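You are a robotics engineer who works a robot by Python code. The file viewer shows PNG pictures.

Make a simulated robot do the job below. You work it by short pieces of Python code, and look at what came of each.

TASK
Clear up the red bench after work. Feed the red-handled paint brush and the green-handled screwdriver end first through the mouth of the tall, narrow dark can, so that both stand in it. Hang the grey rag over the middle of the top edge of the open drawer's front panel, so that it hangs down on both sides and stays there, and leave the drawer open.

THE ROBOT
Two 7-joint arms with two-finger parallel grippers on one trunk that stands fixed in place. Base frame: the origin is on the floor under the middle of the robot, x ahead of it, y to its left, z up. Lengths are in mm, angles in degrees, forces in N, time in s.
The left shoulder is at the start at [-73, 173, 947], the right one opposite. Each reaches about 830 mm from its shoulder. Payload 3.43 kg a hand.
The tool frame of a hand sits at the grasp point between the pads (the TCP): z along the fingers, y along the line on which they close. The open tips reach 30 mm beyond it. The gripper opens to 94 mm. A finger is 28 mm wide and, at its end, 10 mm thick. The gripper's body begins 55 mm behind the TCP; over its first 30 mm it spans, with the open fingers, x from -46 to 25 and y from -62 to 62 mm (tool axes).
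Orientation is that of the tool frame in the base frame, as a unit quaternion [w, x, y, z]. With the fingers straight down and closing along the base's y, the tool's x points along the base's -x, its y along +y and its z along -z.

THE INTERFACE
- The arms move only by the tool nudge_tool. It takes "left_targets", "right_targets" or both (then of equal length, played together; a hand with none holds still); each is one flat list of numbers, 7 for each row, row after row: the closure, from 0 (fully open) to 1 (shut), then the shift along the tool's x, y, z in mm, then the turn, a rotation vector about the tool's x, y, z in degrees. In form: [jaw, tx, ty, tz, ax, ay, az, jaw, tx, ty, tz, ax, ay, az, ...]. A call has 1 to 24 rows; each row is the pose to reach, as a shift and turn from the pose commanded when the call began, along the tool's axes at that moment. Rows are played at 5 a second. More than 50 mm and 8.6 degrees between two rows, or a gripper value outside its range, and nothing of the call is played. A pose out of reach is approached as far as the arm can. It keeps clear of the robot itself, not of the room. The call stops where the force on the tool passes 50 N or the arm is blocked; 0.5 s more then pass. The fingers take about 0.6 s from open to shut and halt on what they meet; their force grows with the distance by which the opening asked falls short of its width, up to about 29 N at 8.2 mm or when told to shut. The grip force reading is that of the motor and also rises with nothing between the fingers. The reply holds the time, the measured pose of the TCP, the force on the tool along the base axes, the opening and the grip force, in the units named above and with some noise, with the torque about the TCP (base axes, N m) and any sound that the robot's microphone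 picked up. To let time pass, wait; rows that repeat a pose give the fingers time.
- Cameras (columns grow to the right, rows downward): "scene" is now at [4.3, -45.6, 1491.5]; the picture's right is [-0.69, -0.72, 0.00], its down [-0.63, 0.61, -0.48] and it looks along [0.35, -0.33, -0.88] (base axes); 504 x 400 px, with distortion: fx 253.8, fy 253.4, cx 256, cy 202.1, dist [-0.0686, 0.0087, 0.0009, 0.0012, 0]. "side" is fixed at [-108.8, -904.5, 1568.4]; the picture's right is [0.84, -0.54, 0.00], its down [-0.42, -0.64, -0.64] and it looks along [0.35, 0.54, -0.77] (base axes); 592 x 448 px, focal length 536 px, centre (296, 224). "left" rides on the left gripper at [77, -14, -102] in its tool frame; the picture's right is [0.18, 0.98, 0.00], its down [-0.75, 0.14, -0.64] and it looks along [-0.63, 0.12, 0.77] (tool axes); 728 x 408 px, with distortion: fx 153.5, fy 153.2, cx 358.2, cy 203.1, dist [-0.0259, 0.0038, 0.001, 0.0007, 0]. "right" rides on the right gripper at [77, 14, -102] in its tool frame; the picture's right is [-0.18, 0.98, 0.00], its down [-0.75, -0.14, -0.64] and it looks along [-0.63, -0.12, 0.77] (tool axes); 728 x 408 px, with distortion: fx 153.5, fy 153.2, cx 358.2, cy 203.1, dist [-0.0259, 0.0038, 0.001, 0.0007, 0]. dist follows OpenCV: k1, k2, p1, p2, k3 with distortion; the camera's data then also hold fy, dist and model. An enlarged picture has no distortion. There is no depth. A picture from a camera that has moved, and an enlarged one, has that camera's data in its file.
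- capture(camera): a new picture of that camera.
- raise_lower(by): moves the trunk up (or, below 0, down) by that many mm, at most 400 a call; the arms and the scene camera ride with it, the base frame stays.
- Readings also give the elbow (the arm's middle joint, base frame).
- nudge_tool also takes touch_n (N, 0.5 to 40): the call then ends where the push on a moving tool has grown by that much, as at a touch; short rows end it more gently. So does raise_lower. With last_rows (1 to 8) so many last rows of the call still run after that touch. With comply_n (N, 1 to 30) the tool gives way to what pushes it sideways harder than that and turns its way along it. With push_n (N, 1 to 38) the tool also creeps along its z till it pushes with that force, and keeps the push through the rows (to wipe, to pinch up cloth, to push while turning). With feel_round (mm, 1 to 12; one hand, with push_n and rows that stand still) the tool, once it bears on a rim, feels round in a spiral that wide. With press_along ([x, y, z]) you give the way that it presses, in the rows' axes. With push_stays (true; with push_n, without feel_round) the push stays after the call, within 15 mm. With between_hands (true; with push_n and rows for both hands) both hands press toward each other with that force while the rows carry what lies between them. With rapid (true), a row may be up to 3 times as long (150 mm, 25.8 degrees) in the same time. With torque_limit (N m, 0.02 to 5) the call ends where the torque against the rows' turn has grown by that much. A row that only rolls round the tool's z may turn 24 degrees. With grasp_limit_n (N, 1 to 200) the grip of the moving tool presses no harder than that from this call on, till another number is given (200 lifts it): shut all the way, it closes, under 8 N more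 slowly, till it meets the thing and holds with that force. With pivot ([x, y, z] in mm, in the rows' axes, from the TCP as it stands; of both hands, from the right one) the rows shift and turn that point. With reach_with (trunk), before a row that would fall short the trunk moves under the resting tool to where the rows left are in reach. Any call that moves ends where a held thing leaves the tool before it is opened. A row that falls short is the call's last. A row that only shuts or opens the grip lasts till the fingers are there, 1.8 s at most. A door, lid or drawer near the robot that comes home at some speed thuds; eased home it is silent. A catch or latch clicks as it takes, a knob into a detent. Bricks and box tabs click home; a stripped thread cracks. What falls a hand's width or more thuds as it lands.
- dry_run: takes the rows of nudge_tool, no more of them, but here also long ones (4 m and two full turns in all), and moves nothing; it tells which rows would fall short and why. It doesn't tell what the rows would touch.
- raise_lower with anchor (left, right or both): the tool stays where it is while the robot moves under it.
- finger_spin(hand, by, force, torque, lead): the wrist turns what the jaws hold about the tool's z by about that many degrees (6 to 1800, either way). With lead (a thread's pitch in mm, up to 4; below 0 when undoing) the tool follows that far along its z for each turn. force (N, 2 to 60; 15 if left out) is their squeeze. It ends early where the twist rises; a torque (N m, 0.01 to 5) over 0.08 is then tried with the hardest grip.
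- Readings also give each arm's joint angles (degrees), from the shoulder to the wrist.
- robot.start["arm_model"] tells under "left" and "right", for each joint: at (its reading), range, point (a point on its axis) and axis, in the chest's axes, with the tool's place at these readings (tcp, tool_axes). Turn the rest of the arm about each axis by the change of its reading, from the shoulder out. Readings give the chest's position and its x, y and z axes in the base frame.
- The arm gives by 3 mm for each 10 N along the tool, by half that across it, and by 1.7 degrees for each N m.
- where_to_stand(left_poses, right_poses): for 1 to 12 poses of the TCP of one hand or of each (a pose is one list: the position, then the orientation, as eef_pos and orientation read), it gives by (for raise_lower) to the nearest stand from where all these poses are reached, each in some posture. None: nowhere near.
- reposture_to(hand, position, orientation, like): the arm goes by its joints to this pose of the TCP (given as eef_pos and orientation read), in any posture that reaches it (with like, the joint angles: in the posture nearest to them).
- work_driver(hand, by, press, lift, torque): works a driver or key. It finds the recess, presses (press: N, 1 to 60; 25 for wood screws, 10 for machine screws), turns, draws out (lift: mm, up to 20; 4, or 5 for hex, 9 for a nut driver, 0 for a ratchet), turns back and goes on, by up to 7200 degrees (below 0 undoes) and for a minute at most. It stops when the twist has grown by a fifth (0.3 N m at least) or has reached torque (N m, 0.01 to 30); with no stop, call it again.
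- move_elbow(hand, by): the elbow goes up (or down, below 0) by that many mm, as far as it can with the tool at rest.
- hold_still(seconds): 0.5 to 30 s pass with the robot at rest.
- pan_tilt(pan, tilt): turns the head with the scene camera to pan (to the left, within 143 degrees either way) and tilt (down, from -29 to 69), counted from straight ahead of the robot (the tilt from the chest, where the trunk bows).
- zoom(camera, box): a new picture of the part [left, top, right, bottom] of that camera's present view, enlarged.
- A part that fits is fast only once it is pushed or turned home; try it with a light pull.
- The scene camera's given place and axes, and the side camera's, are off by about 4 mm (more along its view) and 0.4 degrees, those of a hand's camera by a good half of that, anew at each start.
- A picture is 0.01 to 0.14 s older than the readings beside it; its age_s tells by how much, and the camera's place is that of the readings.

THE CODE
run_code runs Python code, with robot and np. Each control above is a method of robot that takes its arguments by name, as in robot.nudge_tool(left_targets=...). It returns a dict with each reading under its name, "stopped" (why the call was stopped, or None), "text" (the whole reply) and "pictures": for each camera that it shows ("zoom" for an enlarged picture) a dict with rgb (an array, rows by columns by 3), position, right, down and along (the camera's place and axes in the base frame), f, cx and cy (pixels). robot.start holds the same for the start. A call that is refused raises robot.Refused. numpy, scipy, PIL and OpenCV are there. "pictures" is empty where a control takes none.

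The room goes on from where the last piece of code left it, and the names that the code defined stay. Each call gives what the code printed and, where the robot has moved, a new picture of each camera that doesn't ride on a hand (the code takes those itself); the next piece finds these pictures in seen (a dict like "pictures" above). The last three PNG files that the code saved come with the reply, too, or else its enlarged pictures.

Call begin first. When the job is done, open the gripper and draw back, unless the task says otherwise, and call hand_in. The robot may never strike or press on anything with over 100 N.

Request:
begin()

```text
The code runs in /workdir/runs/start0.
time: 0.0
left_eef_pos: [297.0, -7.9, 1175.4]
left_orientation: [0.0, 0.0, 1.0, 0.0]
left_contact_force: [0.5, 0.0, 0.6]
left_moment: [-0.02, -0.02, 0.0]
left_opening: 93.9
left_grasp_force: 0.0
left_joint angles: [-49.7, 26.1, -0.2, 45.9, -22.8, 115.0, 39.3]
left_elbow: [90.8, 142.8, 1227.0]
right_eef_pos: [313.7, -359.3, 1122.5]
right_orientation: [0.0, 0.0, 1.0, 0.0]
right_contact_force: [-0.4, 0.3, 1.6]
right_moment: [-0.04, 0.01, -0.02]
right_opening: 94.2
right_grasp_force: 0.1
right_joint angles: [13.3, 5.1, 10.5, 59.1, -20.6, 103.2, -11.8]
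right_elbow: [40.3, -291.6, 1227.1]
trunk travel left (down, up): [-225.0, 110.0]
chest position: [-102.5, 0.2, 951.5]
chest axes: [[0.9847, 0.0, -0.1744], [0.0, 1.0, 0.0], [0.1744, 0.0, 0.9847]]
head pan, tilt: [-43.7, 61.2]
at 0 s; pictures: scene, side
```

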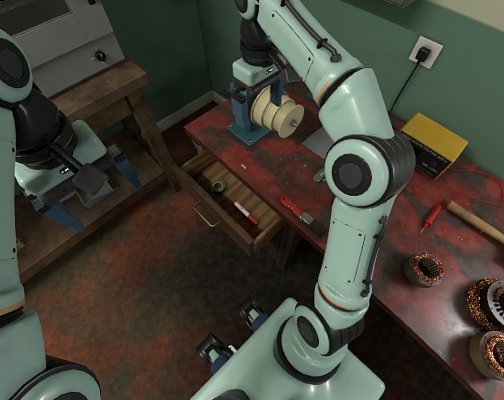

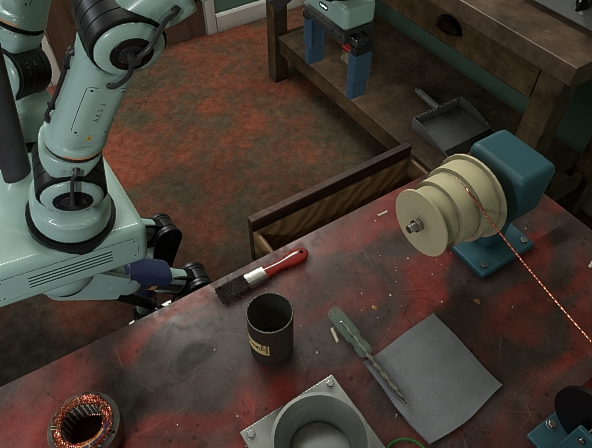

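```python
import json
print(robot.start.keys())
print(robot.start['arm_model'])
for k,v in robot.start['pictures'].items():
    print(k,{a:b for a,b in v.items() if a!='rgb'})
from PIL import Image
def save(p,name,scale=1):
    im=Image.fromarray(np.asarray(p['rgb']).astype(np.uint8))
    if scale!=1: im=im.resize((int(im.width*scale),int(im.height*scale)),Image.LANCZOS)
    im.save(name)
r=robot.zoom(camera='side',box=[190,220,390,380]); save(r['pictures']['zoom'],'z1.png')
print({a:b for a,b in r['pictures']['zoom'].items() if a!='rgb'}, r['pictures']['zoom']['rgb'].shape)
r=robot.capture(camera='right'); save(r['pictures']['right'],'r.png')
print({a:b for a,b in r['pictures']['right'].items() if a!='rgb'})
r=robot.capture(camera='left'); save(r['pictures']['left'],'l.png')
```

```text
dict_keys(['stopped', 'text', 'time', 'left_eef_pos', 'left_orientation', 'left_contact_force', 'left_moment', 'left_opening', 'left_grasp_force', 'left_joint angles', 'left_elbow', 'right_eef_pos', 'right_orientation', 'right_contact_force', 'right_moment', 'right_opening', 'right_grasp_force', 'right_joint angles', 'right_elbow', 'trunk travel left (down, up)', 'chest position', 'chest axes', 'head pan, tilt', 'pictures', 'arm_model'])
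{'left': {'at': [-49.69, 26.09, -0.21, 45.89, -22.76, 114.99, 39.26], 'range': [[-129.0, 129.0], [-84.0, 118.0], [-147.0, 147.0], [2.0, 147.0], [-164.0, 164.0], [-115.0, 115.0], [-172.0, 172.0]], 'point': [[30.0, 119.2, -148.5], [30.0, 173.4, 0.0], [57.5, 172.8, 92.7], [142.5, 143.0, 302.7], [194.1, 107.8, 382.9], [319.0, -8.3, 491.8], [331.2, -8.3, 422.9]], 'axis': [[0.0, 0.3429, 0.9394], [0.7626, 0.6077, -0.2218], [-0.2845, 0.0071, -0.9587], [0.7605, 0.6105, -0.2212], [-0.6172, 0.5736, -0.5386], [0.6232, 0.7742, 0.1105], [-0.1747, 0.0, 0.9846]], 'slides': [False, False, False, False, False, False, False], 'tcp': [354.8, -8.3, 290.0], 'tool_axes': [[-0.9846, 0.0001, -0.1747], [0.0001, 1.0, 0.0], [0.1747, 0.0, -0.9846]]}, 'right': {'at': [13.34, 5.15, 10.47, 59.06, -20.64, 103.24, -11.81], 'range': [[-129.0, 129.0], [-84.0, 118.0], [-147.0, 147.0], [2.0, 147.0], [-164.0, 164.0], [-115.0, 115.0], [-172.0, 172.0]], 'point': [[30.0, -119.2, -148.5], [30.0, -173.4, 0.0], [38.4, -208.4, 89.8], [93.4, -290.4, 295.8], [163.5, -320.1, 363.2], [345.3, -360.4, 442.5], [357.5, -360.3, 373.6]], 'axis': [[0.0, 0.3429, -0.9394], [0.2308, 0.914, 0.3337], [0.0873, -0.361, 0.9285], [0.0508, 0.9324, 0.3577], [0.8982, -0.1992, 0.3918], [0.2014, 0.9788, 0.036], [0.1747, 0.0003, -0.9846]], 'slides': [False, False, False, False, False, False, False], 'tcp': [381.1, -360.3, 240.6], 'tool_axes': [[-0.9846, -0.0001, -0.1747], [-0.0001, 1.0, 0.0003], [0.1747, 0.0003, -0.9846]]}}
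scene {'position': array([   4.3,  -45.6, 1491.5]), 'right': array([-0.6914, -0.7225,  0.    ]), 'down': array([-0.633 ,  0.6058, -0.4821]), 'along': array([ 0.3483, -0.3333, -0.8761]), 'f': 253.8, 'cx': 256.0, 'cy': 202.1, 'fy': 253.4, 'dist': array([-0.0686,  0.0087,  0.0009,  0.0012,  0.    ]), 'model': 'radial', 'age_s': 0.034}
right {'position': array([ 237.9, -346.8, 1224.1]), 'right': array([1.839e-01, 9.829e-01, 2.000e-04]), 'down': array([ 0.7537, -0.1412,  0.6418]), 'along': array([ 0.631 , -0.1178, -0.7668]), 'f': 153.5, 'cx': 358.2, 'cy': 203.1, 'fy': 153.2, 'dist': array([-0.0259,  0.0038,  0.001 ,  0.0007,  0.    ]), 'model': 'radial', 'age_s': 0.038}
left {'position': array([ 220.3,  -23. , 1278.7]), 'right': array([-1.856e-01,  9.826e-01, -3.000e-04]), 'down': array([0.7533, 0.1425, 0.6421]), 'along': array([ 0.6309,  0.1189, -0.7667]), 'f': 153.5, 'cx': 358.2, 'cy': 203.1, 'fy': 153.2, 'dist': array([-0.0259,  0.0038,  0.001 ,  0.0007,  0.    ]), 'model': 'radial', 'age_s': 0.027}
side {'position': array([-108.8, -904.5, 1568.4]), 'right': array([ 0.8385, -0.5449,  0.    ]), 'down': array([-0.4171, -0.6418, -0.6435]), 'along': array([ 0.3507,  0.5396, -0.7654]), 'f': 536.0, 'cx': 296.0, 'cy': 224.0, 'age_s': 0.09}
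{'position': array([-108.8, -904.5, 1568.4]), 'right': array([ 0.8385, -0.5449,  0.    ]), 'down': array([-0.4171, -0.6418, -0.6435]), 'along': array([ 0.3507,  0.5396, -0.7654]), 'f': 1500.8, 'cx': 312.8, 'cy': 11.2, 'age_s': 0.09} (448, 592, 3)
{'position': array([ 237.9, -346.8, 1224.1]), 'right': array([1.839e-01, 9.829e-01, 2.000e-04]), 'down': array([ 0.7537, -0.1412,  0.6418]), 'along': array([ 0.631 , -0.1178, -0.7668]), 'f': 153.5, 'cx': 358.2, 'cy': 203.1, 'fy': 153.2, 'dist': array([-0.0259,  0.0038,  0.001 ,  0.0007,  0.    ]), 'model': 'radial', 'age_s': 0.038}
at 0 s; pictures: z1.png, r.png, l.png
```

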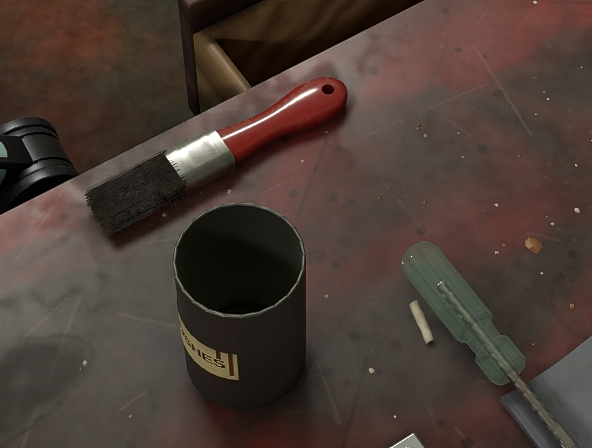

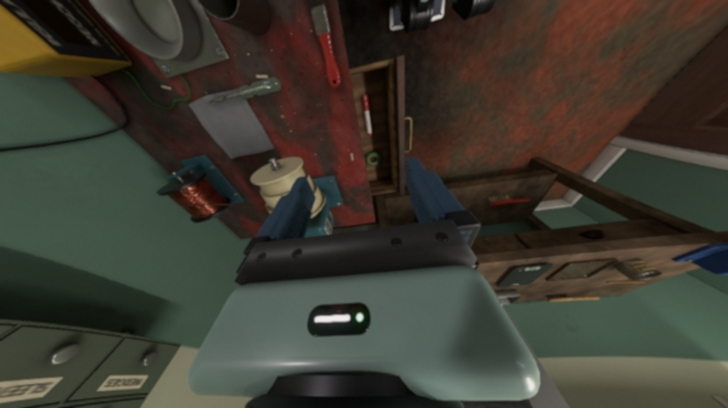

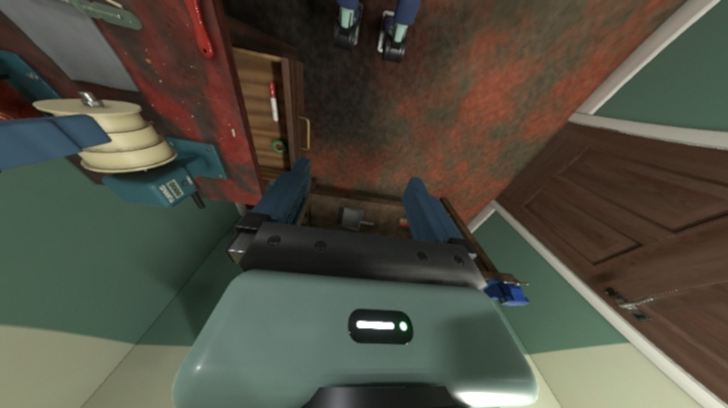

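```python
import cv2
from scipy.spatial.transform import Rotation as Rot
np.set_printoptions(precision=1,suppress=True)
def ray(p,u,v):
    f=p['f'];fy=p.get('fy',f)
    if 'dist' in p and p['dist'] is not None:
        K=np.array([[f,0,p['cx']],[0,fy,p['cy']],[0,0,1.]])
        q=cv2.undistortPointsIter(np.array([[[u,v]]],float),K,np.array(p['dist'],float),None,None,(3,100,1e-9))[0,0]
    else: q=np.array([(u-p['cx'])/f,(v-p['cy'])/fy])
    d=q[0]*np.array(p['right'])+q[1]*np.array(p['down'])+np.array(p['along'])
    return np.array(p['position'],float),d/np.linalg.norm(d)
def onz(p,u,v,z):
    o,d=ray(p,u,v); return o+d*(z-o[2])/d[2]
def tri(*obs):
    A=np.zeros((3,3));b=np.zeros(3);rs=[]
    for p,u,v in obs:
        o,d=ray(p,u,v);M=np.eye(3)-np.outer(d,d);A+=M;b+=M@o;rs.append((o,M))
    x=np.linalg.solve(A,b)
    return x,[round(float(np.linalg.norm(M@(x-o))),1) for o,M in rs]
def proj(p,X):
    d=np.array(X,float)-p['position'];z=d@p['along'];x=d@p['right']/z;y=d@p['down']/z
    if 'dist' in p and p['dist'] is not None:
        k1,k2,p1,p2,k3=p['dist'];r2=x*x+y*y;s=1+k1*r2+k2*r2*r2+k3*r2**3
        x,y=x*s+2*p1*x*y+p2*(r2+2*x*x),y*s+p1*(r2+2*y*y)+2*p2*x*y
    return np.array([p['cx']+p['f']*x,p['cy']+p.get('fy',p['f'])*y])
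def zoom(cam,box,name):
    p=robot.zoom(camera=cam,box=[int(round(b)) for b in box])['pictures']['zoom']; save(p,name); return p
def cap(cam,name,scale=1):
    p=robot.capture(camera=cam)['pictures'][cam]; save(p,name,scale); return p
S0=robot.start['pictures']
zs1=zoom('side',[190,220,390,380],'tmp.png')
za=zoom('scene',[160,120,360,280],'za.png')
zb=zoom('right',[180,0,420,180],'zb.png')
zc=zoom('side',[230,120,450,290],'zc.png')
for p in (za,zb,zc): print(p['rgb'].shape,{a:b for a,b in p.items() if a!='rgb'})
```

```text
(396, 504, 3) {'position': array([   4.3,  -45.6, 1491.5]), 'right': array([-0.7, -0.7,  0. ]), 'down': array([-0.6,  0.6, -0.5]), 'along': array([ 0.3, -0.3, -0.9]), 'f': 615.2, 'cx': 242.3, 'cy': 203.3, 'age_s': 0.034}
(409, 728, 3) {'position': array([ 237.9, -346.8, 1224.1]), 'right': array([0.2, 1. , 0. ]), 'down': array([ 0.8, -0.1,  0.6]), 'along': array([ 0.6, -0.1, -0.8]), 'f': 328.0, 'cx': 496.0, 'cy': 458.3, 'age_s': 0.038}
(448, 592, 3) {'position': array([-108.8, -904.5, 1568.4]), 'right': array([ 0.8, -0.5,  0. ]), 'down': array([-0.4, -0.6, -0.6]), 'along': array([ 0.4,  0.5, -0.8]), 'f': 1412.5, 'cx': 180.0, 'cy': 274.1, 'age_s': 0.09}
at 0 s; pictures: za.png, zb.png, zc.png
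```

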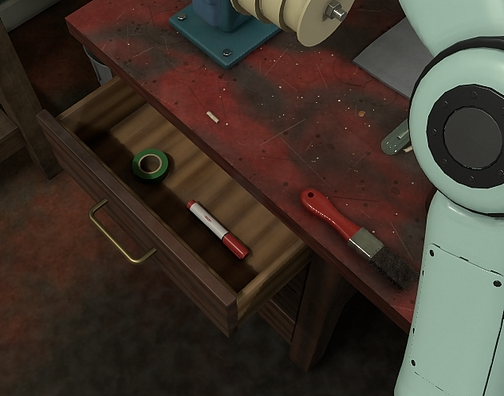

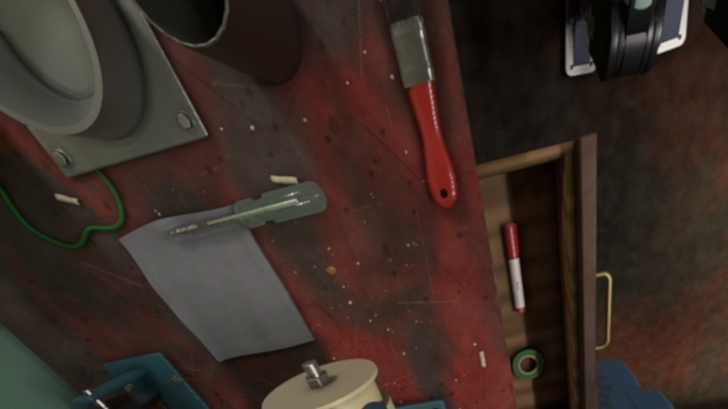

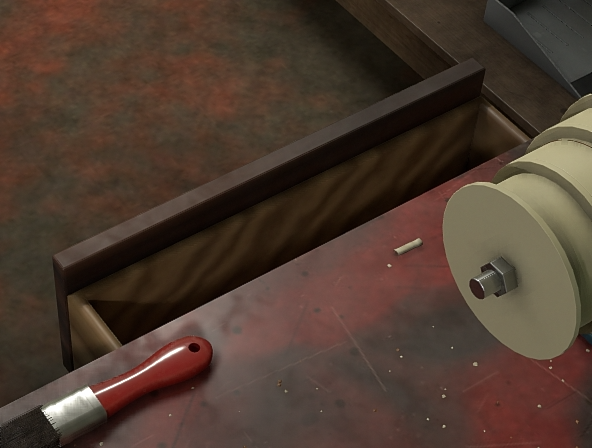

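```python
print('brush hole',tri((zs1,328,89),(za,311,195),(zb,444,193),(zc,194,347)))
print('chip',tri((za,212,117),(zb,482,358),(zc,408,247)))
print('crumb',tri((za,361,114),(zb,331,270),(zs1,533,245)))
print('panel near outer',tri((za,228,304),(zb,597,134),(zc,53,256)))
print('panel near inner',tri((za,237,294),(zb,580,137),(zc,64,268)))
print('panel far outer',tri((za,37,114),(zc,474,58)))
print('panel far inner',tri((za,45,109),(zc,485,68)))
sd=S0['side']
print('rag corners',tri((sd,434,314),(zb,313,340)),tri((sd,502,385),(zb,219,361)),tri((sd,429,444),(zb,119,239)))
print('sd butt',tri((zs1,416,249),(zb,326,196)),'tip',tri((sd,407,402),(zb,168,233)))
zd=zoom('side',[310,290,520,448],'zd.png')
ze=zoom('side',[0,224,296,448],'ze.png')
```

```text
brush hole (array([ 234.1, -400.3,  763.5]), [2.7, 4.4, 3.7, 2.9])
chip (array([ 432.9, -400. ,  748.2]), [5.1, 4.5, 3.5])
crumb (array([ 282.5, -564.5,  749.4]), [5.1, 4.0, 4.2])
panel near outer (array([ 215.7, -224.7,  704.6]), [3.4, 1.9, 4.4])
panel near inner (array([ 215.7, -243.2,  707.8]), [4.5, 2.8, 4.5])
panel far outer (array([ 659.6, -221.8,  701.2]), [1.9, 1.9])
panel far inner (array([ 659.9, -237. ,  700.2]), [1.9, 1.9])
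rag corners (array([ 355.7, -633.8,  756.2]), [2.5, 2.5]) (array([ 358.7, -788.5,  755.5]), [2.7, 2.7]) (array([ 201.2, -794.7,  756.6]), [4.4, 4.4])
sd butt (array([ 211.9, -532.2,  760.3]), [1.9, 1.9]) tip (array([ 209.8, -729.2,  763. ]), [1.3, 1.3])
at 0 s; pictures: zd.png, ze.png
```

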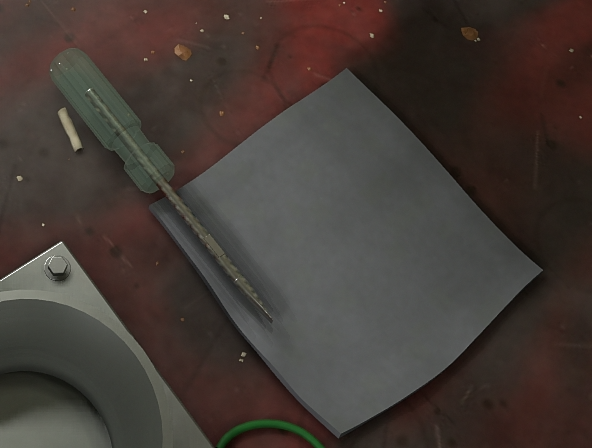

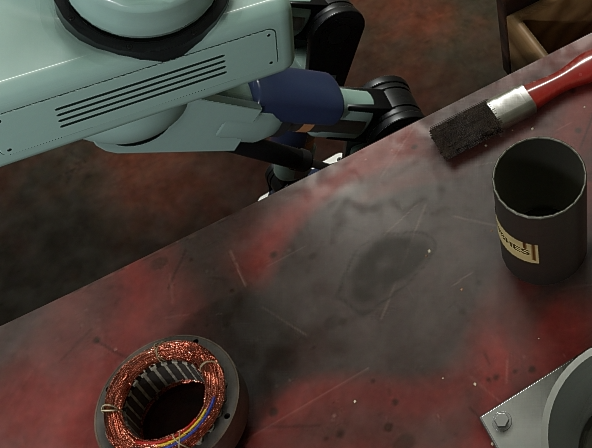

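```python
ST=dict(robot.start)
def upd(r):
    for k,v in r.items():
        if k not in('pictures',): ST[k]=v
    return r
def q2R(q): return Rot.from_quat([q[1],q[2],q[3],q[0]])
def R2q(R):
    q=R.as_quat(); return [float(q[3]),float(q[0]),float(q[1]),float(q[2])]
def pose(h): return np.array(ST[h+'_eef_pos'],float),q2R(ST[h+'_orientation'])
def axes(z,y):
    z=np.array(z,float);z/=np.linalg.norm(z);y=np.array(y,float);y-=z*(y@z);y/=np.linalg.norm(y)
    return Rot.from_matrix(np.c_[np.cross(y,z),y,z])
JAW={'left':0.,'right':0.}
def mkrows(h,wps,jaw=None,step=30,astep=6,start=None):
    p0,R0=start if start is not None else pose(h)
    j=JAW[h] if jaw is None else jaw
    rows=[];pa,Ra=p0,R0
    for pb,Rb in wps:
        pb=np.array(pb,float); Rb=Ra if Rb is None else Rb
        rv=(Ra.inv()*Rb).as_rotvec()
        n=max(1,int(np.ceil(max(np.linalg.norm(pb-pa)/step,np.degrees(np.linalg.norm(rv))/astep)-1e-6)))
        for i in range(1,n+1):
            t=i/n;p=pa+(pb-pa)*t;R=Ra*Rot.from_rotvec(rv*t)
            rows.append([j,*R0.inv().apply(p-p0),*np.degrees((R0.inv()*R).as_rotvec())])
        pa,Ra=pb,Rb
    return rows
def flat(rows): return [float(x) for r in rows for x in r]
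def rep(h,r=None):
    p,R=pose(h);M=R.as_matrix()
    print(h,'pos',p,'z',np.round(M[:,2],2).tolist(),'y',np.round(M[:,1],2).tolist(),'F',ST[h+'_contact_force'],'M',ST[h+'_moment'],'open',ST[h+'_opening'],'grip',ST[h+'_grasp_force'],'\n   q',ST[h+'_joint angles'],'elbow',ST[h+'_elbow'],'stopped',ST.get('stopped'))
    if r is not None:
        for l in r['text'].split('\n'):
            if not any(l.startswith(s) for s in('left_','right_','time','trunk travel','chest ','head pan')): print('   >',l)
def dry(h,wps):
    rows=mkrows(h,wps,step=200,astep=30)
    r=robot.dry_run(**{h+'_targets':flat(rows)});print(len(rows),'rows:',r['text']);return r
def go(h,wps,jaw=None,step=30,astep=6,quiet=False,**kw):
    rows=mkrows(h,wps,jaw,step,astep)
    assert len(rows)<=24,len(rows)
    if jaw is not None: JAW[h]=jaw
    r=upd(robot.nudge_tool(**{h+'_targets':flat(rows)},**kw))
    if not quiet or r['stopped']: rep(h,r)
    return r
RD=q2R([0,0,1,0])
for z in (850,860,870,880,890):
    print(z,onz(zs1,239,259,z),np.linalg.norm(onz(zs1,174,262,z)-onz(zs1,305,256,z)))
print('base',onz(zs1,247,362,750))
print('brush',onz(zs1,97,213,758),onz(zs1,175,178,758),onz(zs1,226,148,760),onz(zs1,347,86,760))
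dry('right',[([170,-520,1080],RD)])
```

```text
850 [  89.5 -525.   850. ] 71.92124835790713
860 [  86.7 -530.3  860. ] 70.9201173952414
870 [  84.  -535.6  870. ] 69.91898643257561
880 [  81.2 -540.9  880. ] 68.91785546990988
890 [  78.5 -546.2  890. ] 67.91672450724414
base [  84.6 -535.   750. ]
brush [  56.8 -398.8  758. ] [ 111.4 -402.6  758. ] [ 150.4 -401.6  760. ] [ 245.  -402.5  760. ]
2 rows: every row is in reach
at 0 s; pictures: scene, side
```

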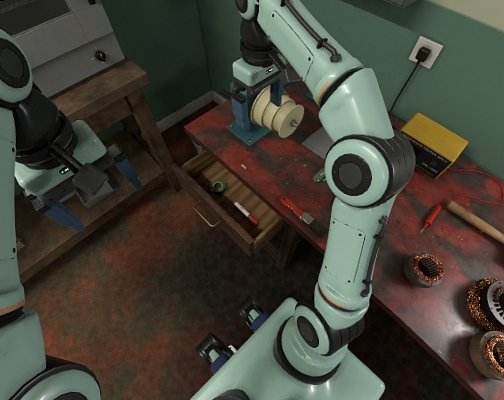

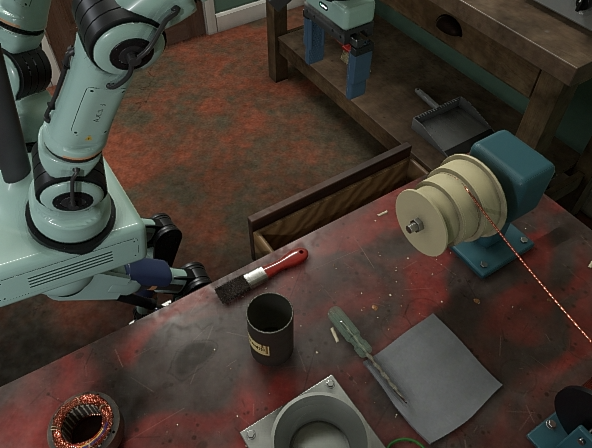

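```python
go('right',[([170,-520,1080],RD),([130,-520,1000],RD)])
c1=cap('right','c1.png',1.5)
```

```text
right pos [ 131.3 -520.  1001.2] z [0.0, 0.0, -1.0] y [0.0, 1.0, 0.0] F [-0.6, 0.0, -1.4] M [0.02, 0.0, 0.0] open 94.2 grip 0.0 
   q [34.2, -9.7, -17.3, 92.9, -7.2, 74.5, -53.1] elbow [-45.7, -281.3, 1253.5] stopped None
   > right joints allow a turn about the tool's z of: [230.0, -120.0]
at 3 s; pictures: scene, side, c1.png
```

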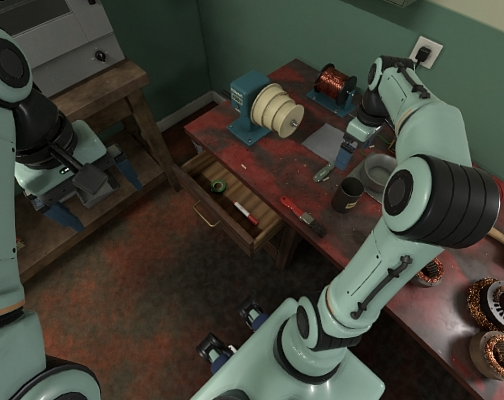

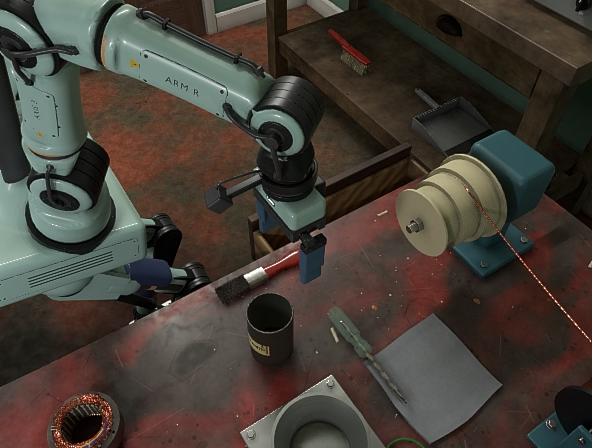

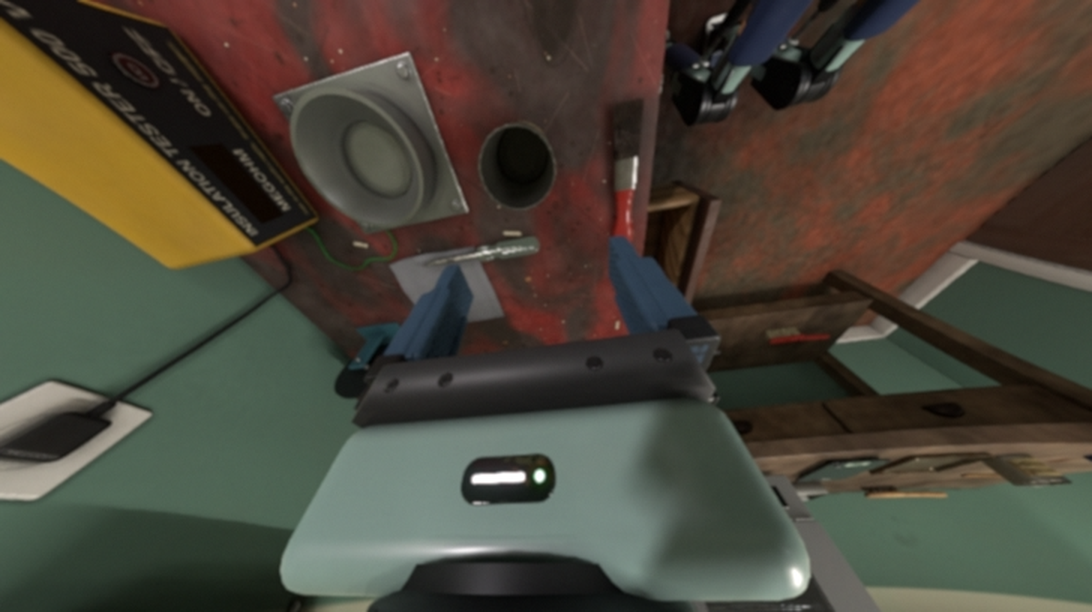

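```python
z1=zoom('right',[270,55,470,185],'z1.png')
z2=zoom('scene',[270,140,390,240],'z2.png')
z3=zoom('side',[205,240,365,370],'z3.png')
```

```text
at 3 s; pictures: z1.png, z2.png, z3.png
```

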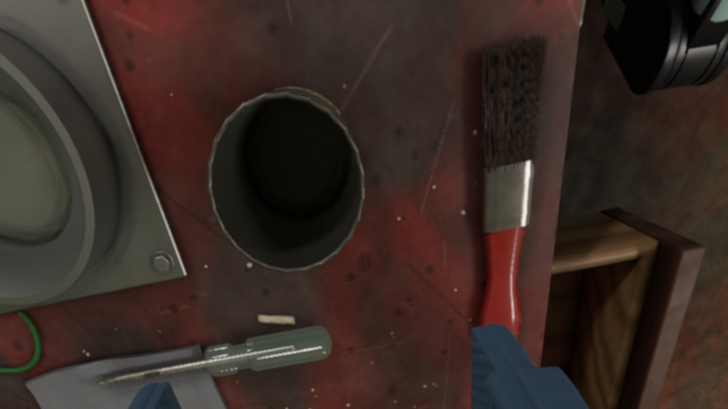

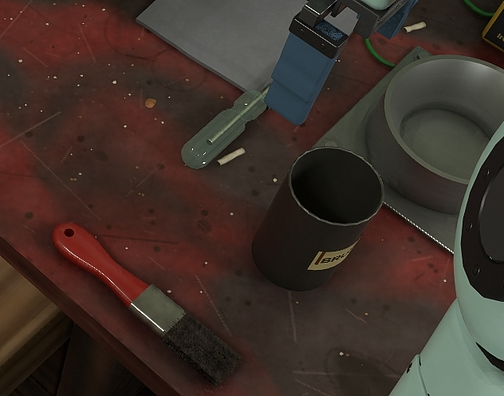

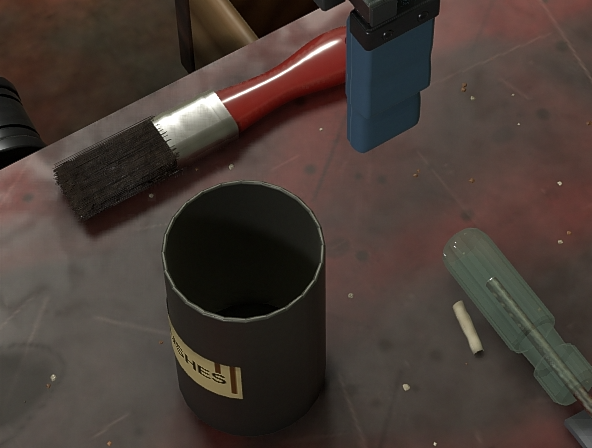

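```python
print('tip side',proj(z3,[131.3,-572,971.2]),'scene',proj(z2,[131.3,-572,971.2]))
def circ(P):
    P=np.array(P)[:,:2];A=np.c_[2*P,np.ones(len(P))];s=np.linalg.lstsq(A,(P**2).sum(1),rcond=None)[0]
    return s[:2],np.sqrt(s[2]+s[0]**2+s[1]**2)
rims={'hand':(z1,[(209,185),(283,92),(364,185),(290,270),(232,245),(345,128),(228,120),(347,243)]),
'scene':(z2,[(290,180),(330,148),(384,192),(345,226),(304,211),(371,163)]),
'side':(z3,[(163,252),(243,182),(325,250),(242,321),(187,300),(305,203),(183,205),(304,296)])}
for z in (855,865,875,885):
    print(z,[(k,)+circ([onz(p,u,v,z) for u,v in pts]) for k,(p,pts) in rims.items()])
print('chip2',tri((z1,277,319),(z2,232,156),(z3,468,326)))
print('sd butt',tri((z1,331,341),(z2,186,162),(z3,457,234)))
print('sd neck',tri((z1,205,362),(z2,260,95),(zd,160,186)))
print('sd tip',tri((z1,99,381),(zd,273,322),(zb,168,233)))
for nm,uv in dict(b1=(483,52),b2=(545,36),f1=(486,168),f2=(533,160),h1=(484,231),h2=(526,225)).items(): print(nm,onz(z1,*uv,760))
print('hole',onz(z2,69,232,763))
print('ferr',tri((z1,505,228),(z2,142,292),(z3,228,108)))
```

```text
tip side [385.5 126.2] scene [384.9  30.5]
855 [('hand', array([  92.6, -532.3]), np.float64(36.17683630765325)), ('scene', array([  95.6, -532.8]), np.float64(35.84684093552585)), ('side', array([  88.8, -527.4]), np.float64(35.64733579307745))]
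865 [('hand', array([  91. , -531.2]), np.float64(34.716326161998104)), ('scene', array([  94.2, -525.1]), np.float64(35.28365411799477)), ('side', array([  86.1, -532.7]), np.float64(35.14765348592047))]
875 [('hand', array([  89.5, -530.2]), np.float64(33.25581601636805)), ('scene', array([  92.7, -517.5]), np.float64(34.720467300467355)), ('side', array([  83.3, -538. ]), np.float64(34.647971178750126))]
885 [('hand', array([  88. , -529.1]), np.float64(31.79530587071072)), ('scene', array([  91.3, -509.8]), np.float64(34.15728048294251)), ('side', array([  80.5, -543.3]), np.float64(34.14828887158713))]
chip2 (array([ 191.9, -570.3,  750.6]), [1.5, 3.7, 4.2])
sd butt (array([ 213.9, -529.9,  759.8]), [2.8, 3.8, 4.2])
sd neck (array([ 211.3, -633.8,  762.8]), [2.0, 5.8, 6.1])
sd tip (array([ 210.3, -729.8,  761.8]), [2.0, 2.6, 1.1])
b1 [  61.5 -419.2  760. ]
b2 [  61.  -386.1  760. ]
f1 [ 117.7 -415.8  760. ]
f2 [ 118.8 -387.1  760. ]
h1 [ 154.7 -416.   760. ]
h2 [ 156.2 -388.2  760. ]
hole [ 239.5 -399.5  763. ]
ferr (array([ 155.2, -401.4,  762.3]), [1.3, 3.6, 3.5])
at 3 s; pictures: none, as the robot has not moved
```

```python
AM=robot.start['arm_model']
def fk(h,q,chest=None):
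    m=AM[h];R=np.eye(3);t=np.zeros(3);pts=[]
    for i in range(7):
        P=np.array(m['point'][i]);a=np.array(m['axis'][i]);a/=np.linalg.norm(a)
        pts.append(R@P+t)
        Ri=Rot.from_rotvec(a*np.radians(q[i]-m['at'][i])).as_matrix()
        t=R@(P-Ri@P)+t;R=R@Ri
    p=R@np.array(m['tcp'])+t;T=R@np.array(m['tool_axes']).T
    C=np.array(ST['chest axes']).T;c=np.array(ST['chest position']) if chest is None else chest
    return C@p+c,C@T,np.array(pts)@C.T+c
p,T,pts=fk('right',ST['right_joint angles']);print(p,T,pts)
from scipy.optimize import least_squares
def ik(h,p,R,q0,w=0.02,chest=None):
    rg=np.array(AM[h]['range']);q0=np.clip(np.array(q0,float),rg[:,0]+1,rg[:,1]-1)
    def f(q):
        a,T,_=fk(h,q,chest);return np.r_[a-p,200*(Rot.from_matrix(T).inv()*R).as_rotvec(),w*(q-q0)]
    s=least_squares(f,q0,bounds=(rg[:,0],rg[:,1]));return s.x,np.linalg.norm(s.fun[:6])
def Rh(head,pitch):
    a=np.radians(head);b=np.radians(pitch)
    return axes([np.cos(a)*np.cos(b),np.sin(a)*np.cos(b),-np.sin(b)],[-np.sin(a)*-1*-1,np.cos(a),0]) if False else axes([np.cos(a)*np.cos(b),np.sin(a)*np.cos(b),-np.sin(b)],[np.sin(a),-np.cos(a),0])
print(np.round(Rh(0,0).as_matrix(),2)); print(np.round(Rh(180,90).as_matrix(),2))
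CAN=np.array([92,-531,859.])
for head in (180,210,240,270,300,330,0,30,150):
  for pitch in (0,20):
    R=Rh(head,pitch);P=CAN+[0,0,25]-R.apply([0,0,22])
    q,e=ik('right',P,R,ST['right_joint angles']);print(head,pitch,q,round(e,1),fk('right',q)[2][[3,5]].round().tolist())
```

```text
[ 132.  -520.3  999.6] [[-1. -0.  0.]
 [-0.  1.  0.]
 [-0.  0. -1.]] [[ -98.9 -119.   800. ]
 [ -73.  -173.2  946.3]
 [ -70.1 -197.3 1039.9]
 [ -42.7 -281.3 1250.6]
 [  14.6 -364.9 1258.9]
 [ 131.9 -520.6 1204.7]
 [ 132.  -520.5 1134.7]]
[[ 0.  0.  1.]
 [ 0. -1.  0.]
 [ 1.  0.  0.]]
[[-1.  0. -0.]
 [ 0.  1.  0.]
 [ 0.  0. -1.]]
180 0 [ 21.3  43.5 -31.9  75.3 -44.2 114.5 -39.6] 0.0 [[173.0, -346.0, 1069.0], [319.0, -531.0, 884.0]]
180 20 [ 22.1  31.5 -27.   80.  -38.8 104.9 -36.8] 0.0 [[136.0, -345.0, 1125.0], [305.0, -531.0, 962.0]]
210 0 [ 11.8  32.2 -26.5 103.3 -65.3  99.8 -26.2] 0.0 [[154.0, -314.0, 1131.0], [289.0, -418.0, 884.0]]
210 20 [ 16.2  19.  -18.7 105.9 -61.8  91.  -30.9] 0.0 [[99.0, -320.0, 1179.0], [277.0, -424.0, 962.0]]
240 0 [ 14.3  22.2 -16.3 129.9 -92.4  96.  -10.3] 0.0 [[115.0, -316.0, 1169.0], [206.0, -334.0, 884.0]]
240 20 [ 20.    7.1  -8.5 131.  -88.2  81.3 -24. ] 0.0 [[44.0, -310.0, 1216.0], [199.0, -346.0, 962.0]]
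270 0 [  43.5   19.2    8.2  147.  -126.5  105.    -2.3] 19.6 [[72.0, -360.0, 1168.0], [116.0, -313.0, 875.0]]
270 20 [  47.3   -3.    11.9  147.  -119.1   68.2  -21.1] 19.3 [[-3.0, -292.0, 1240.0], [115.0, -329.0, 967.0]]
300 0 [  12.2   63.1  -71.3  147.  -159.5  115.    61.4] 57.2 [[218.0, -309.0, 991.0], [-25.0, -386.0, 834.0]]
300 20 [ -35.6  -80.5  -57.2  147.  -136.2   64.4 -104.2] 53.5 [[-308.0, -393.0, 985.0], [-9.0, -405.0, 997.0]]
330 0 [ -15.5  -84.   -84.7  139.  -103.   -17.1 -172. ] 30.1 [[-369.0, -298.0, 992.0], [-128.0, -447.0, 894.0]]
330 20 [  -0.4  -28.3  -83.8  145.6  -70.2  -46.7 -172. ] 0.1 [[-175.0, -305.0, 1224.0], [-93.0, -424.0, 962.0]]
0 0 [ -24.   -70.5  -92.3  120.8 -138.1  -45.6 -137.2] 0.0 [[-324.0, -357.0, 1038.0], [-135.0, -531.0, 884.0]]
0 20 [ -16.5  -49.9  -88.7  122.4 -137.1  -43.1 -128.7] 0.0 [[-268.0, -342.0, 1143.0], [-121.0, -531.0, 962.0]]
30 0 [ 93.1  33.4   0.8  93.6  66.3 115.   25. ] 0.0 [[-55.0, -453.0, 1109.0], [-105.0, -645.0, 884.0]]
30 20 [ 73.5  24.2 -25.5  96.8  64.9 108.8  24.9] 0.0 [[-6.0, -419.0, 1147.0], [-93.0, -638.0, 962.0]]
150 0 [ 15.4  71.6 -91.1  65.8  -0.  115.  -74.6] 41.3 [[218.0, -317.0, 952.0], [280.0, -604.0, 892.0]]
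150 20 [ 18.3  51.6 -70.5  63.2  -0.1 115.  -53.4] 16.5 [[184.0, -345.0, 1043.0], [271.0, -622.0, 966.0]]
at 3 s; pictures: none, as the robot has not moved
```

```python
print('axle',tri((S0['side'],412,227),(seen['scene'],294,122)))
go('right',[([124,-401,980],RD),([124,-401,850],RD)],jaw=0.35)
c2=cap('right','c2.png',1.5)
z1b=zoom('right',[270,55,470,205],'z1.png')
```

```text
axle (array([ 350.3, -547.8,  916. ]), [7.9, 7.9])
right pos [ 125.4 -401.6  848.5] z [0.0, 0.0, -1.0] y [0.0, 1.0, 0.0] F [0.3, 0.9, 0.4] M [0.01, -0.01, -0.03] open 61.0 grip 0.0 
   q [32.6, -12.6, -8.9, 131.3, -14.9, 41.1, -33.8] elbow [-53.0, -270.4, 1255.9] stopped None
   > right joints allow a turn about the tool's z of: [260.0, -190.0]
at 5 s; pictures: scene, side, c2.png, z1.png
```

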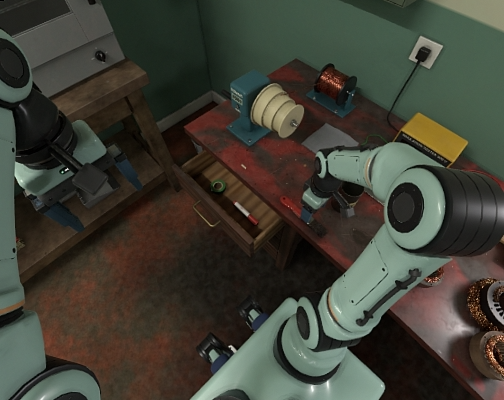

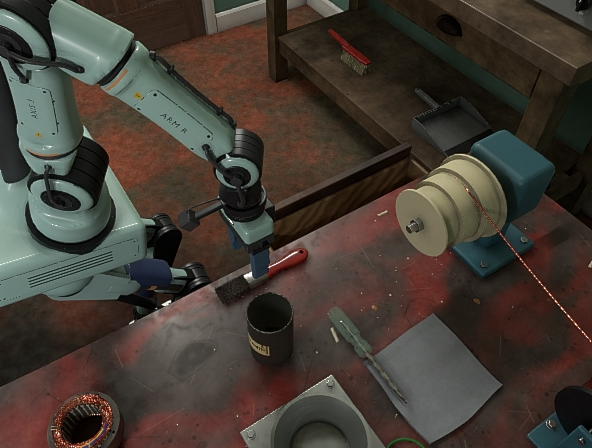

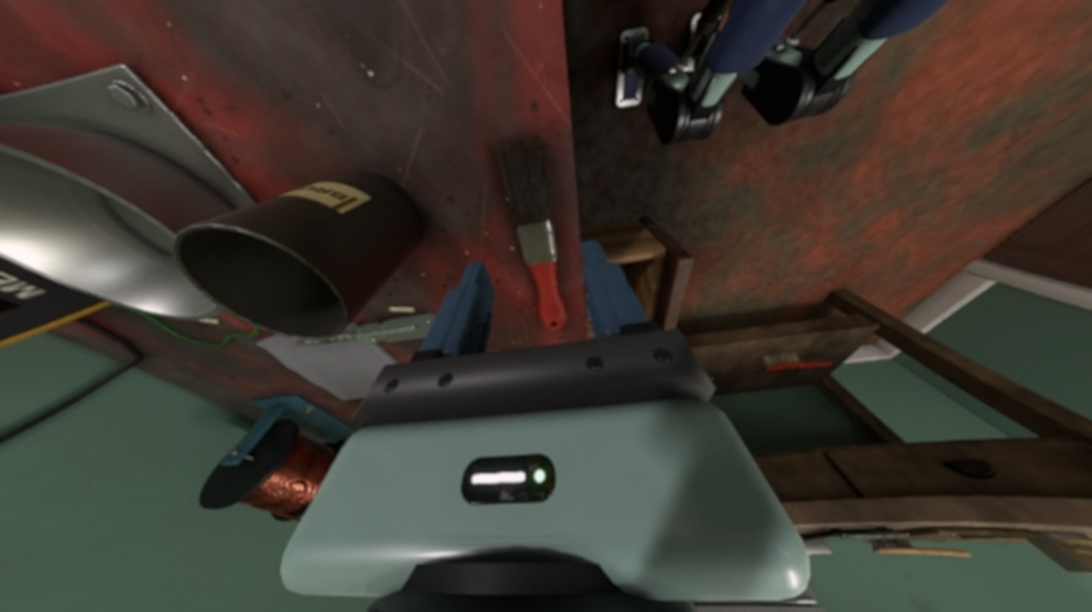

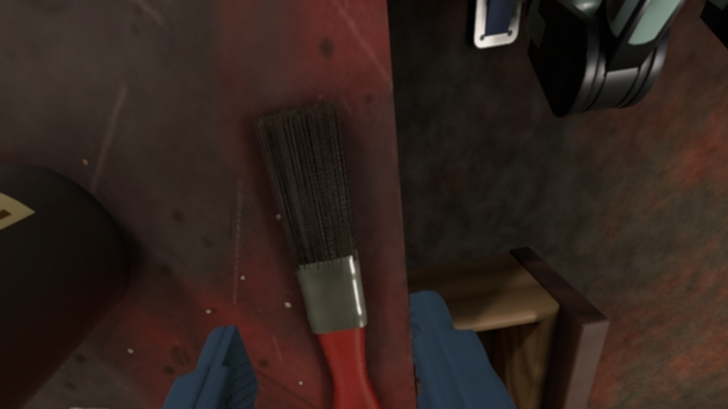

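```python
print(tri((z1b,313,333),(z1,484,231)),tri((z1b,367,325),(z1,526,225)))
print(tri((z1b,297,266),(z1,486,168)),tri((z1b,358,255),(z1,533,160)))
print(tri((z1b,258,117),(z1,483,52)),tri((z1b,336,100),(z1,545,36)))
print('hole',tri((c2,553/1.5,324/1.5),(zb,444,193)))
print('crumb',tri((z1b,287,305),(z1,463,213)),tri((z1b,208,311),(z1,399,218)))
print('edge',onz(z1b,388,10,750),onz(z1b,409,280,750))
pts=[(176,245),(215,224),(280,238),(345,300),(335,333),(250,322),(195,285)]
for z in (855,860,865): print(z,circ([onz(c2,u/1.5,v/1.5,z) for u,v in pts]))
```

```text
(array([ 154.8, -416. ,  760.9]), [0.4, 0.4]) (array([ 157.4, -387. ,  757.3]), [0.4, 0.4])
(array([ 117.9, -415.8,  760.5]), [0.4, 0.4]) (array([ 119.3, -386.2,  757.6]), [0.1, 0.1])
(array([  60.3, -417.6,  753.5]), [1.3, 1.3]) (array([  60.1, -385.9,  759. ]), [1.0, 1.0])
hole (array([ 235.1, -403. ,  763.7]), [0.9, 0.9])
crumb (array([ 143.2, -427.8,  748.5]), [0.6, 0.6]) (array([ 138.2, -471.2,  749.2]), [0.4, 0.4])
edge [  37.6 -363.1  750. ] [ 139.9 -362.   750. ]
855 (array([  92.3, -538.5]), np.float64(37.84985320146773))
860 (array([  90.1, -530.5]), np.float64(35.88260511407626))
865 (array([  87.8, -522.6]), np.float64(33.91535702668021))
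at 5 s; pictures: none, as the robot has not moved
```

```python
CAN=np.array([90.5,-531,860.])
go('right',[([122,-401.3,800],RD)],jaw=0.45,step=20)
go('right',[([122,-401.3,774],RD)],step=3,touch_n=3)
c3=cap('right','c3.png',1.5)
zz=zoom('side',[205,220,335,320],'z3.png')
```

```text
right pos [ 121.4 -401.2  801.7] z [0.0, 0.0, -1.0] y [0.0, 1.0, 0.0] F [-0.2, -1.0, 0.1] M [0.01, -0.03, 0.02] open 52.0 grip 0.0 
   q [33.5, -5.8, -11.1, 134.7, -15.5, 30.5, -34.5] elbow [-22.7, -289.9, 1243.4] stopped None
   > right joints allow a turn about the tool's z of: [210.0, -140.0]
right pos [ 119.2 -402.4  780.4] z [0.0, 0.0, -1.0] y [0.0, 1.0, 0.0] F [1.1, 0.5, 0.1] M [-0.01, -0.03, 0.02] open 52.0 grip 0.0 
   q [33.9, -2.1, -12.0, 135.2, -15.4, 26.2, -35.1] elbow [-5.2, -300.8, 1236.5] stopped stopped in row 10 (right hand): the force on the tool changed by as much as was asked; the commanded pose now lies on the row's line, as far along as the tool got
   > right joints allow a turn about the tool's z of: [210.0, -140.0]
   > stopped in row 10 (right hand): the force on the tool changed by as much as was asked; the commanded pose now lies on the row's line, as far along as the tool got
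at 9 s; pictures: scene, side, c3.png, z3.png
```

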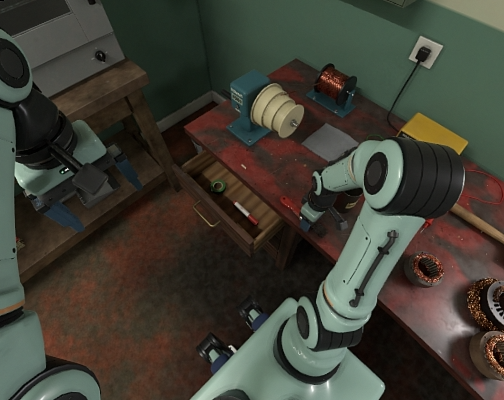

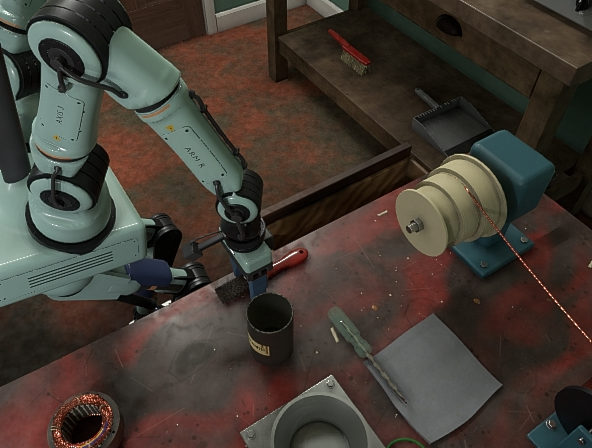

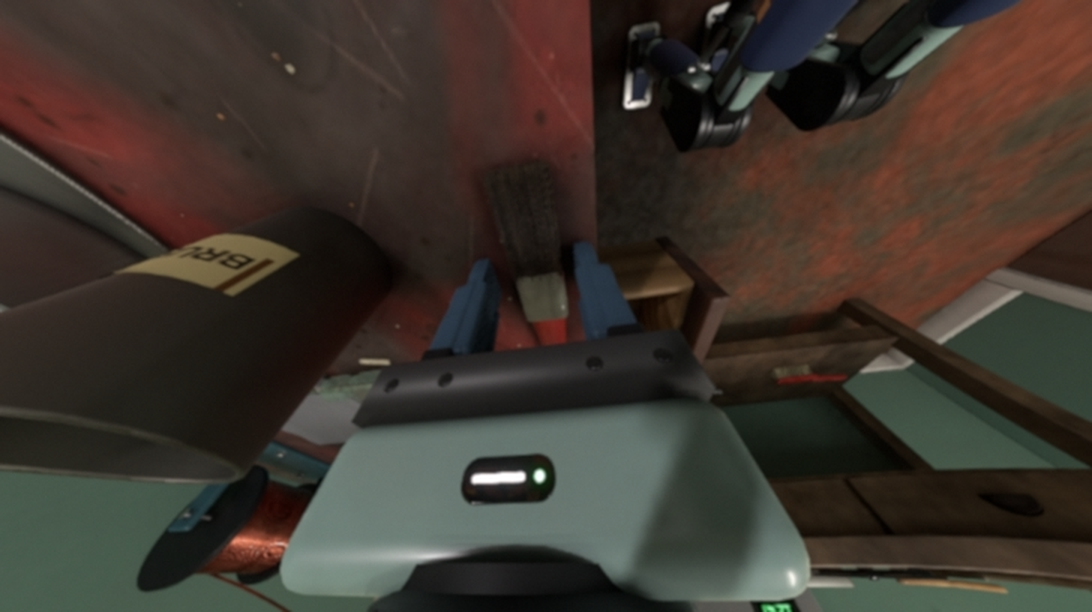

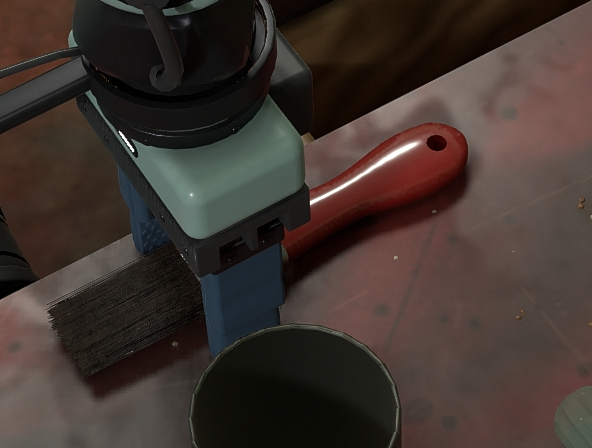

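```python
def grip(h,j,n=1,**kw):
    JAW[h]=j
    r=upd(robot.nudge_tool(**{h+'_targets':flat([[j,0,0,0,0,0,0]]*n)},**kw));rep(h,r);return r
go('right',[([123.5,-401.3,782],RD)],step=3)
grip('right',1.0,3,grasp_limit_n=25)
PG,RG=pose('right')
go('right',[([123.5,-401.3,830],RD)],step=12)
c3=cap('right','c3.png',1.5)
zz=zoom('side',[195,200,335,310],'z3.png')
```

```text
right pos [ 124.5 -400.   781.7] z [0.0, 0.0, -1.0] y [0.0, 1.0, 0.0] F [1.0, -0.1, -0.4] M [0.05, -0.01, 0.01] open 52.0 grip 0.0 
   q [33.4, -2.0, -11.4, 134.9, -15.9, 26.6, -33.7] elbow [-6.0, -301.9, 1235.2] stopped None
   > right joints allow a turn about the tool's z of: [200.0, -140.0]
right pos [ 124.7 -400.   781.6] z [0.0, 0.0, -1.0] y [0.0, 1.0, 0.0] F [0.3, 0.5, -0.2] M [0.0, 0.02, 0.03] open 28.8 grip 22.5 
   q [33.4, -2.0, -11.4, 134.9, -15.9, 26.6, -33.6] elbow [-6.0, -301.9, 1235.2] stopped None
   > right joints allow a turn about the tool's z of: [200.0, -140.0]
right pos [ 123.1 -402.5  830.1] z [0.0, 0.0, -1.0] y [0.0, 1.0, 0.0] F [-0.1, 0.0, -1.0] M [0.0, 0.01, -0.01] open 28.8 grip 23.4 
   q [32.4, -10.2, -10.5, 132.7, -15.3, 37.1, -34.3] elbow [-41.9, -276.0, 1250.8] stopped None
   > right joints allow a turn about the tool's z of: [260.0, -190.0]
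at 13 s; pictures: scene, side, c3.png, z3.png
```

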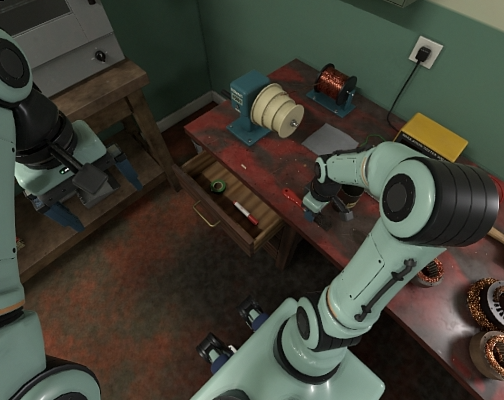

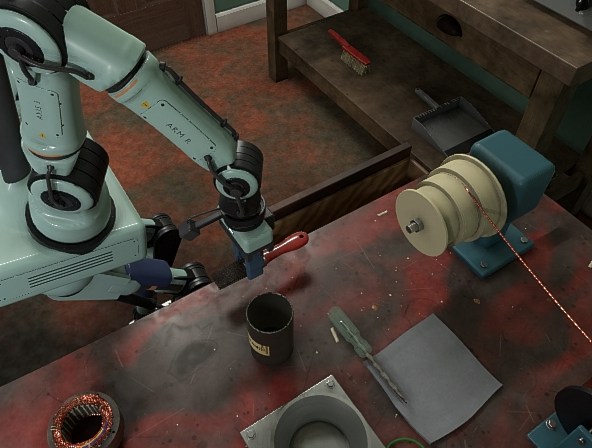

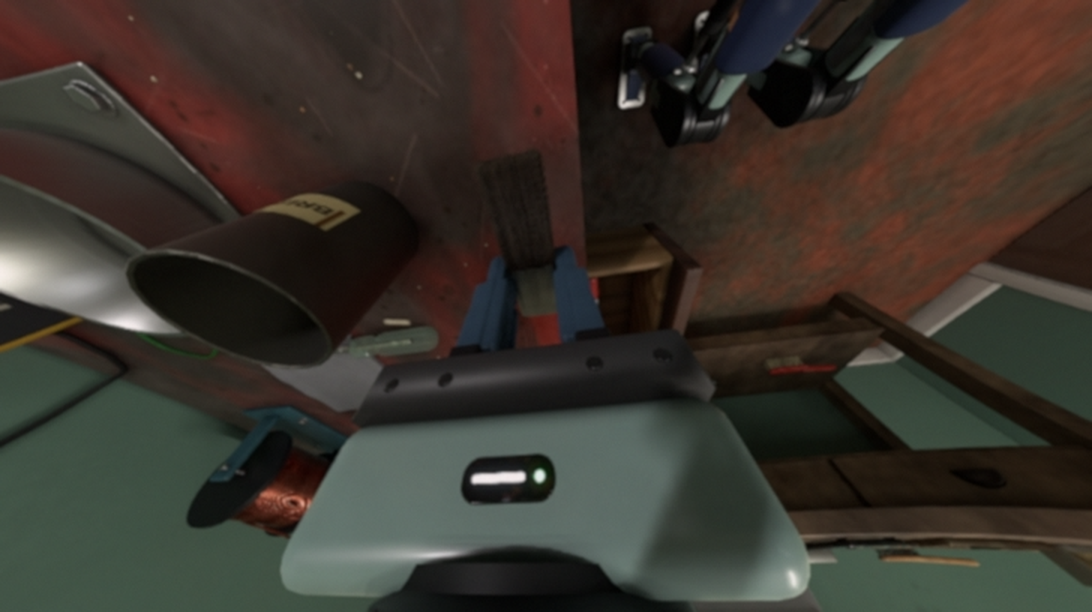

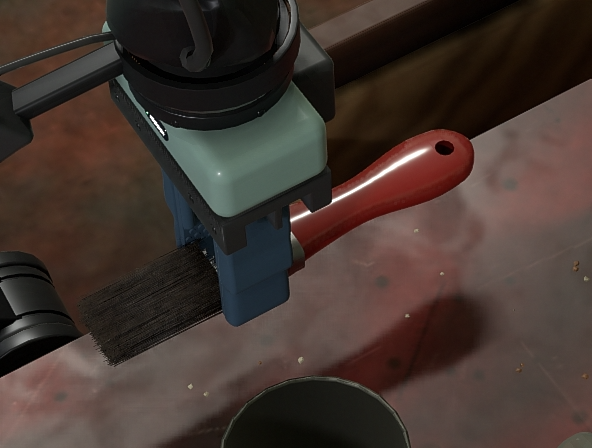

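```python
Rb=Rh(212,10)
hd=np.array([np.cos(np.radians(212)),np.sin(np.radians(212)),0])
up=Rb.apply([1,0,0])
footT=np.array([-124,0,24.])
def tcp_for(foot,R,ft): return np.array(foot)-R.apply(ft)
Pa=tcp_for(CAN+3*hd+up*35,Rb,footT);print(Pa)
w=[([140,-410,1000],RD),(Pa+[10,10,20],Rb)]
dry('right',w)
go('right',w[:1],step=25)
go('right',w[1:],step=25,astep=5)
c3=cap('right','c3.png',1.5)
```

```text
[  84.6 -534.7 1020.8]
4 rows: every row is in reach
right pos [ 130.3 -406.1  901.3] z [0.0, -0.0, -1.0] y [0.0, 1.0, -0.0] F [-0.5, -0.6, 0.4] M [-0.02, -0.05, 0.04] open 5.7 grip 0.1 
   q [30.6, -18.2, -8.3, 125.8, -14.4, 52.3, -33.9] elbow [-77.2, -255.1, 1261.4] stopped stopped in row 5 (right hand): the held thing left the tool; the commanded pose is now the measured one
   > right joints allow a turn about the tool's z of: [260.0, -190.0]
   > stopped in row 5 (right hand): the held thing left the tool; the commanded pose is now the measured one
right pos [  92.8 -524.5 1040.6] z [-0.84, -0.52, -0.18] y [-0.53, 0.85, 0.0] F [-0.3, 0.0, 0.2] M [0.01, 0.01, 0.01] open 0.0 grip 5.8 
   q [30.6, 4.1, 2.7, 104.2, -74.7, 111.4, -44.8] elbow [28.4, -309.9, 1224.9] stopped None
   > right joints allow a turn about the tool's z of: [210.0, -120.0]
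at 18 s; pictures: scene, side, c3.png
```

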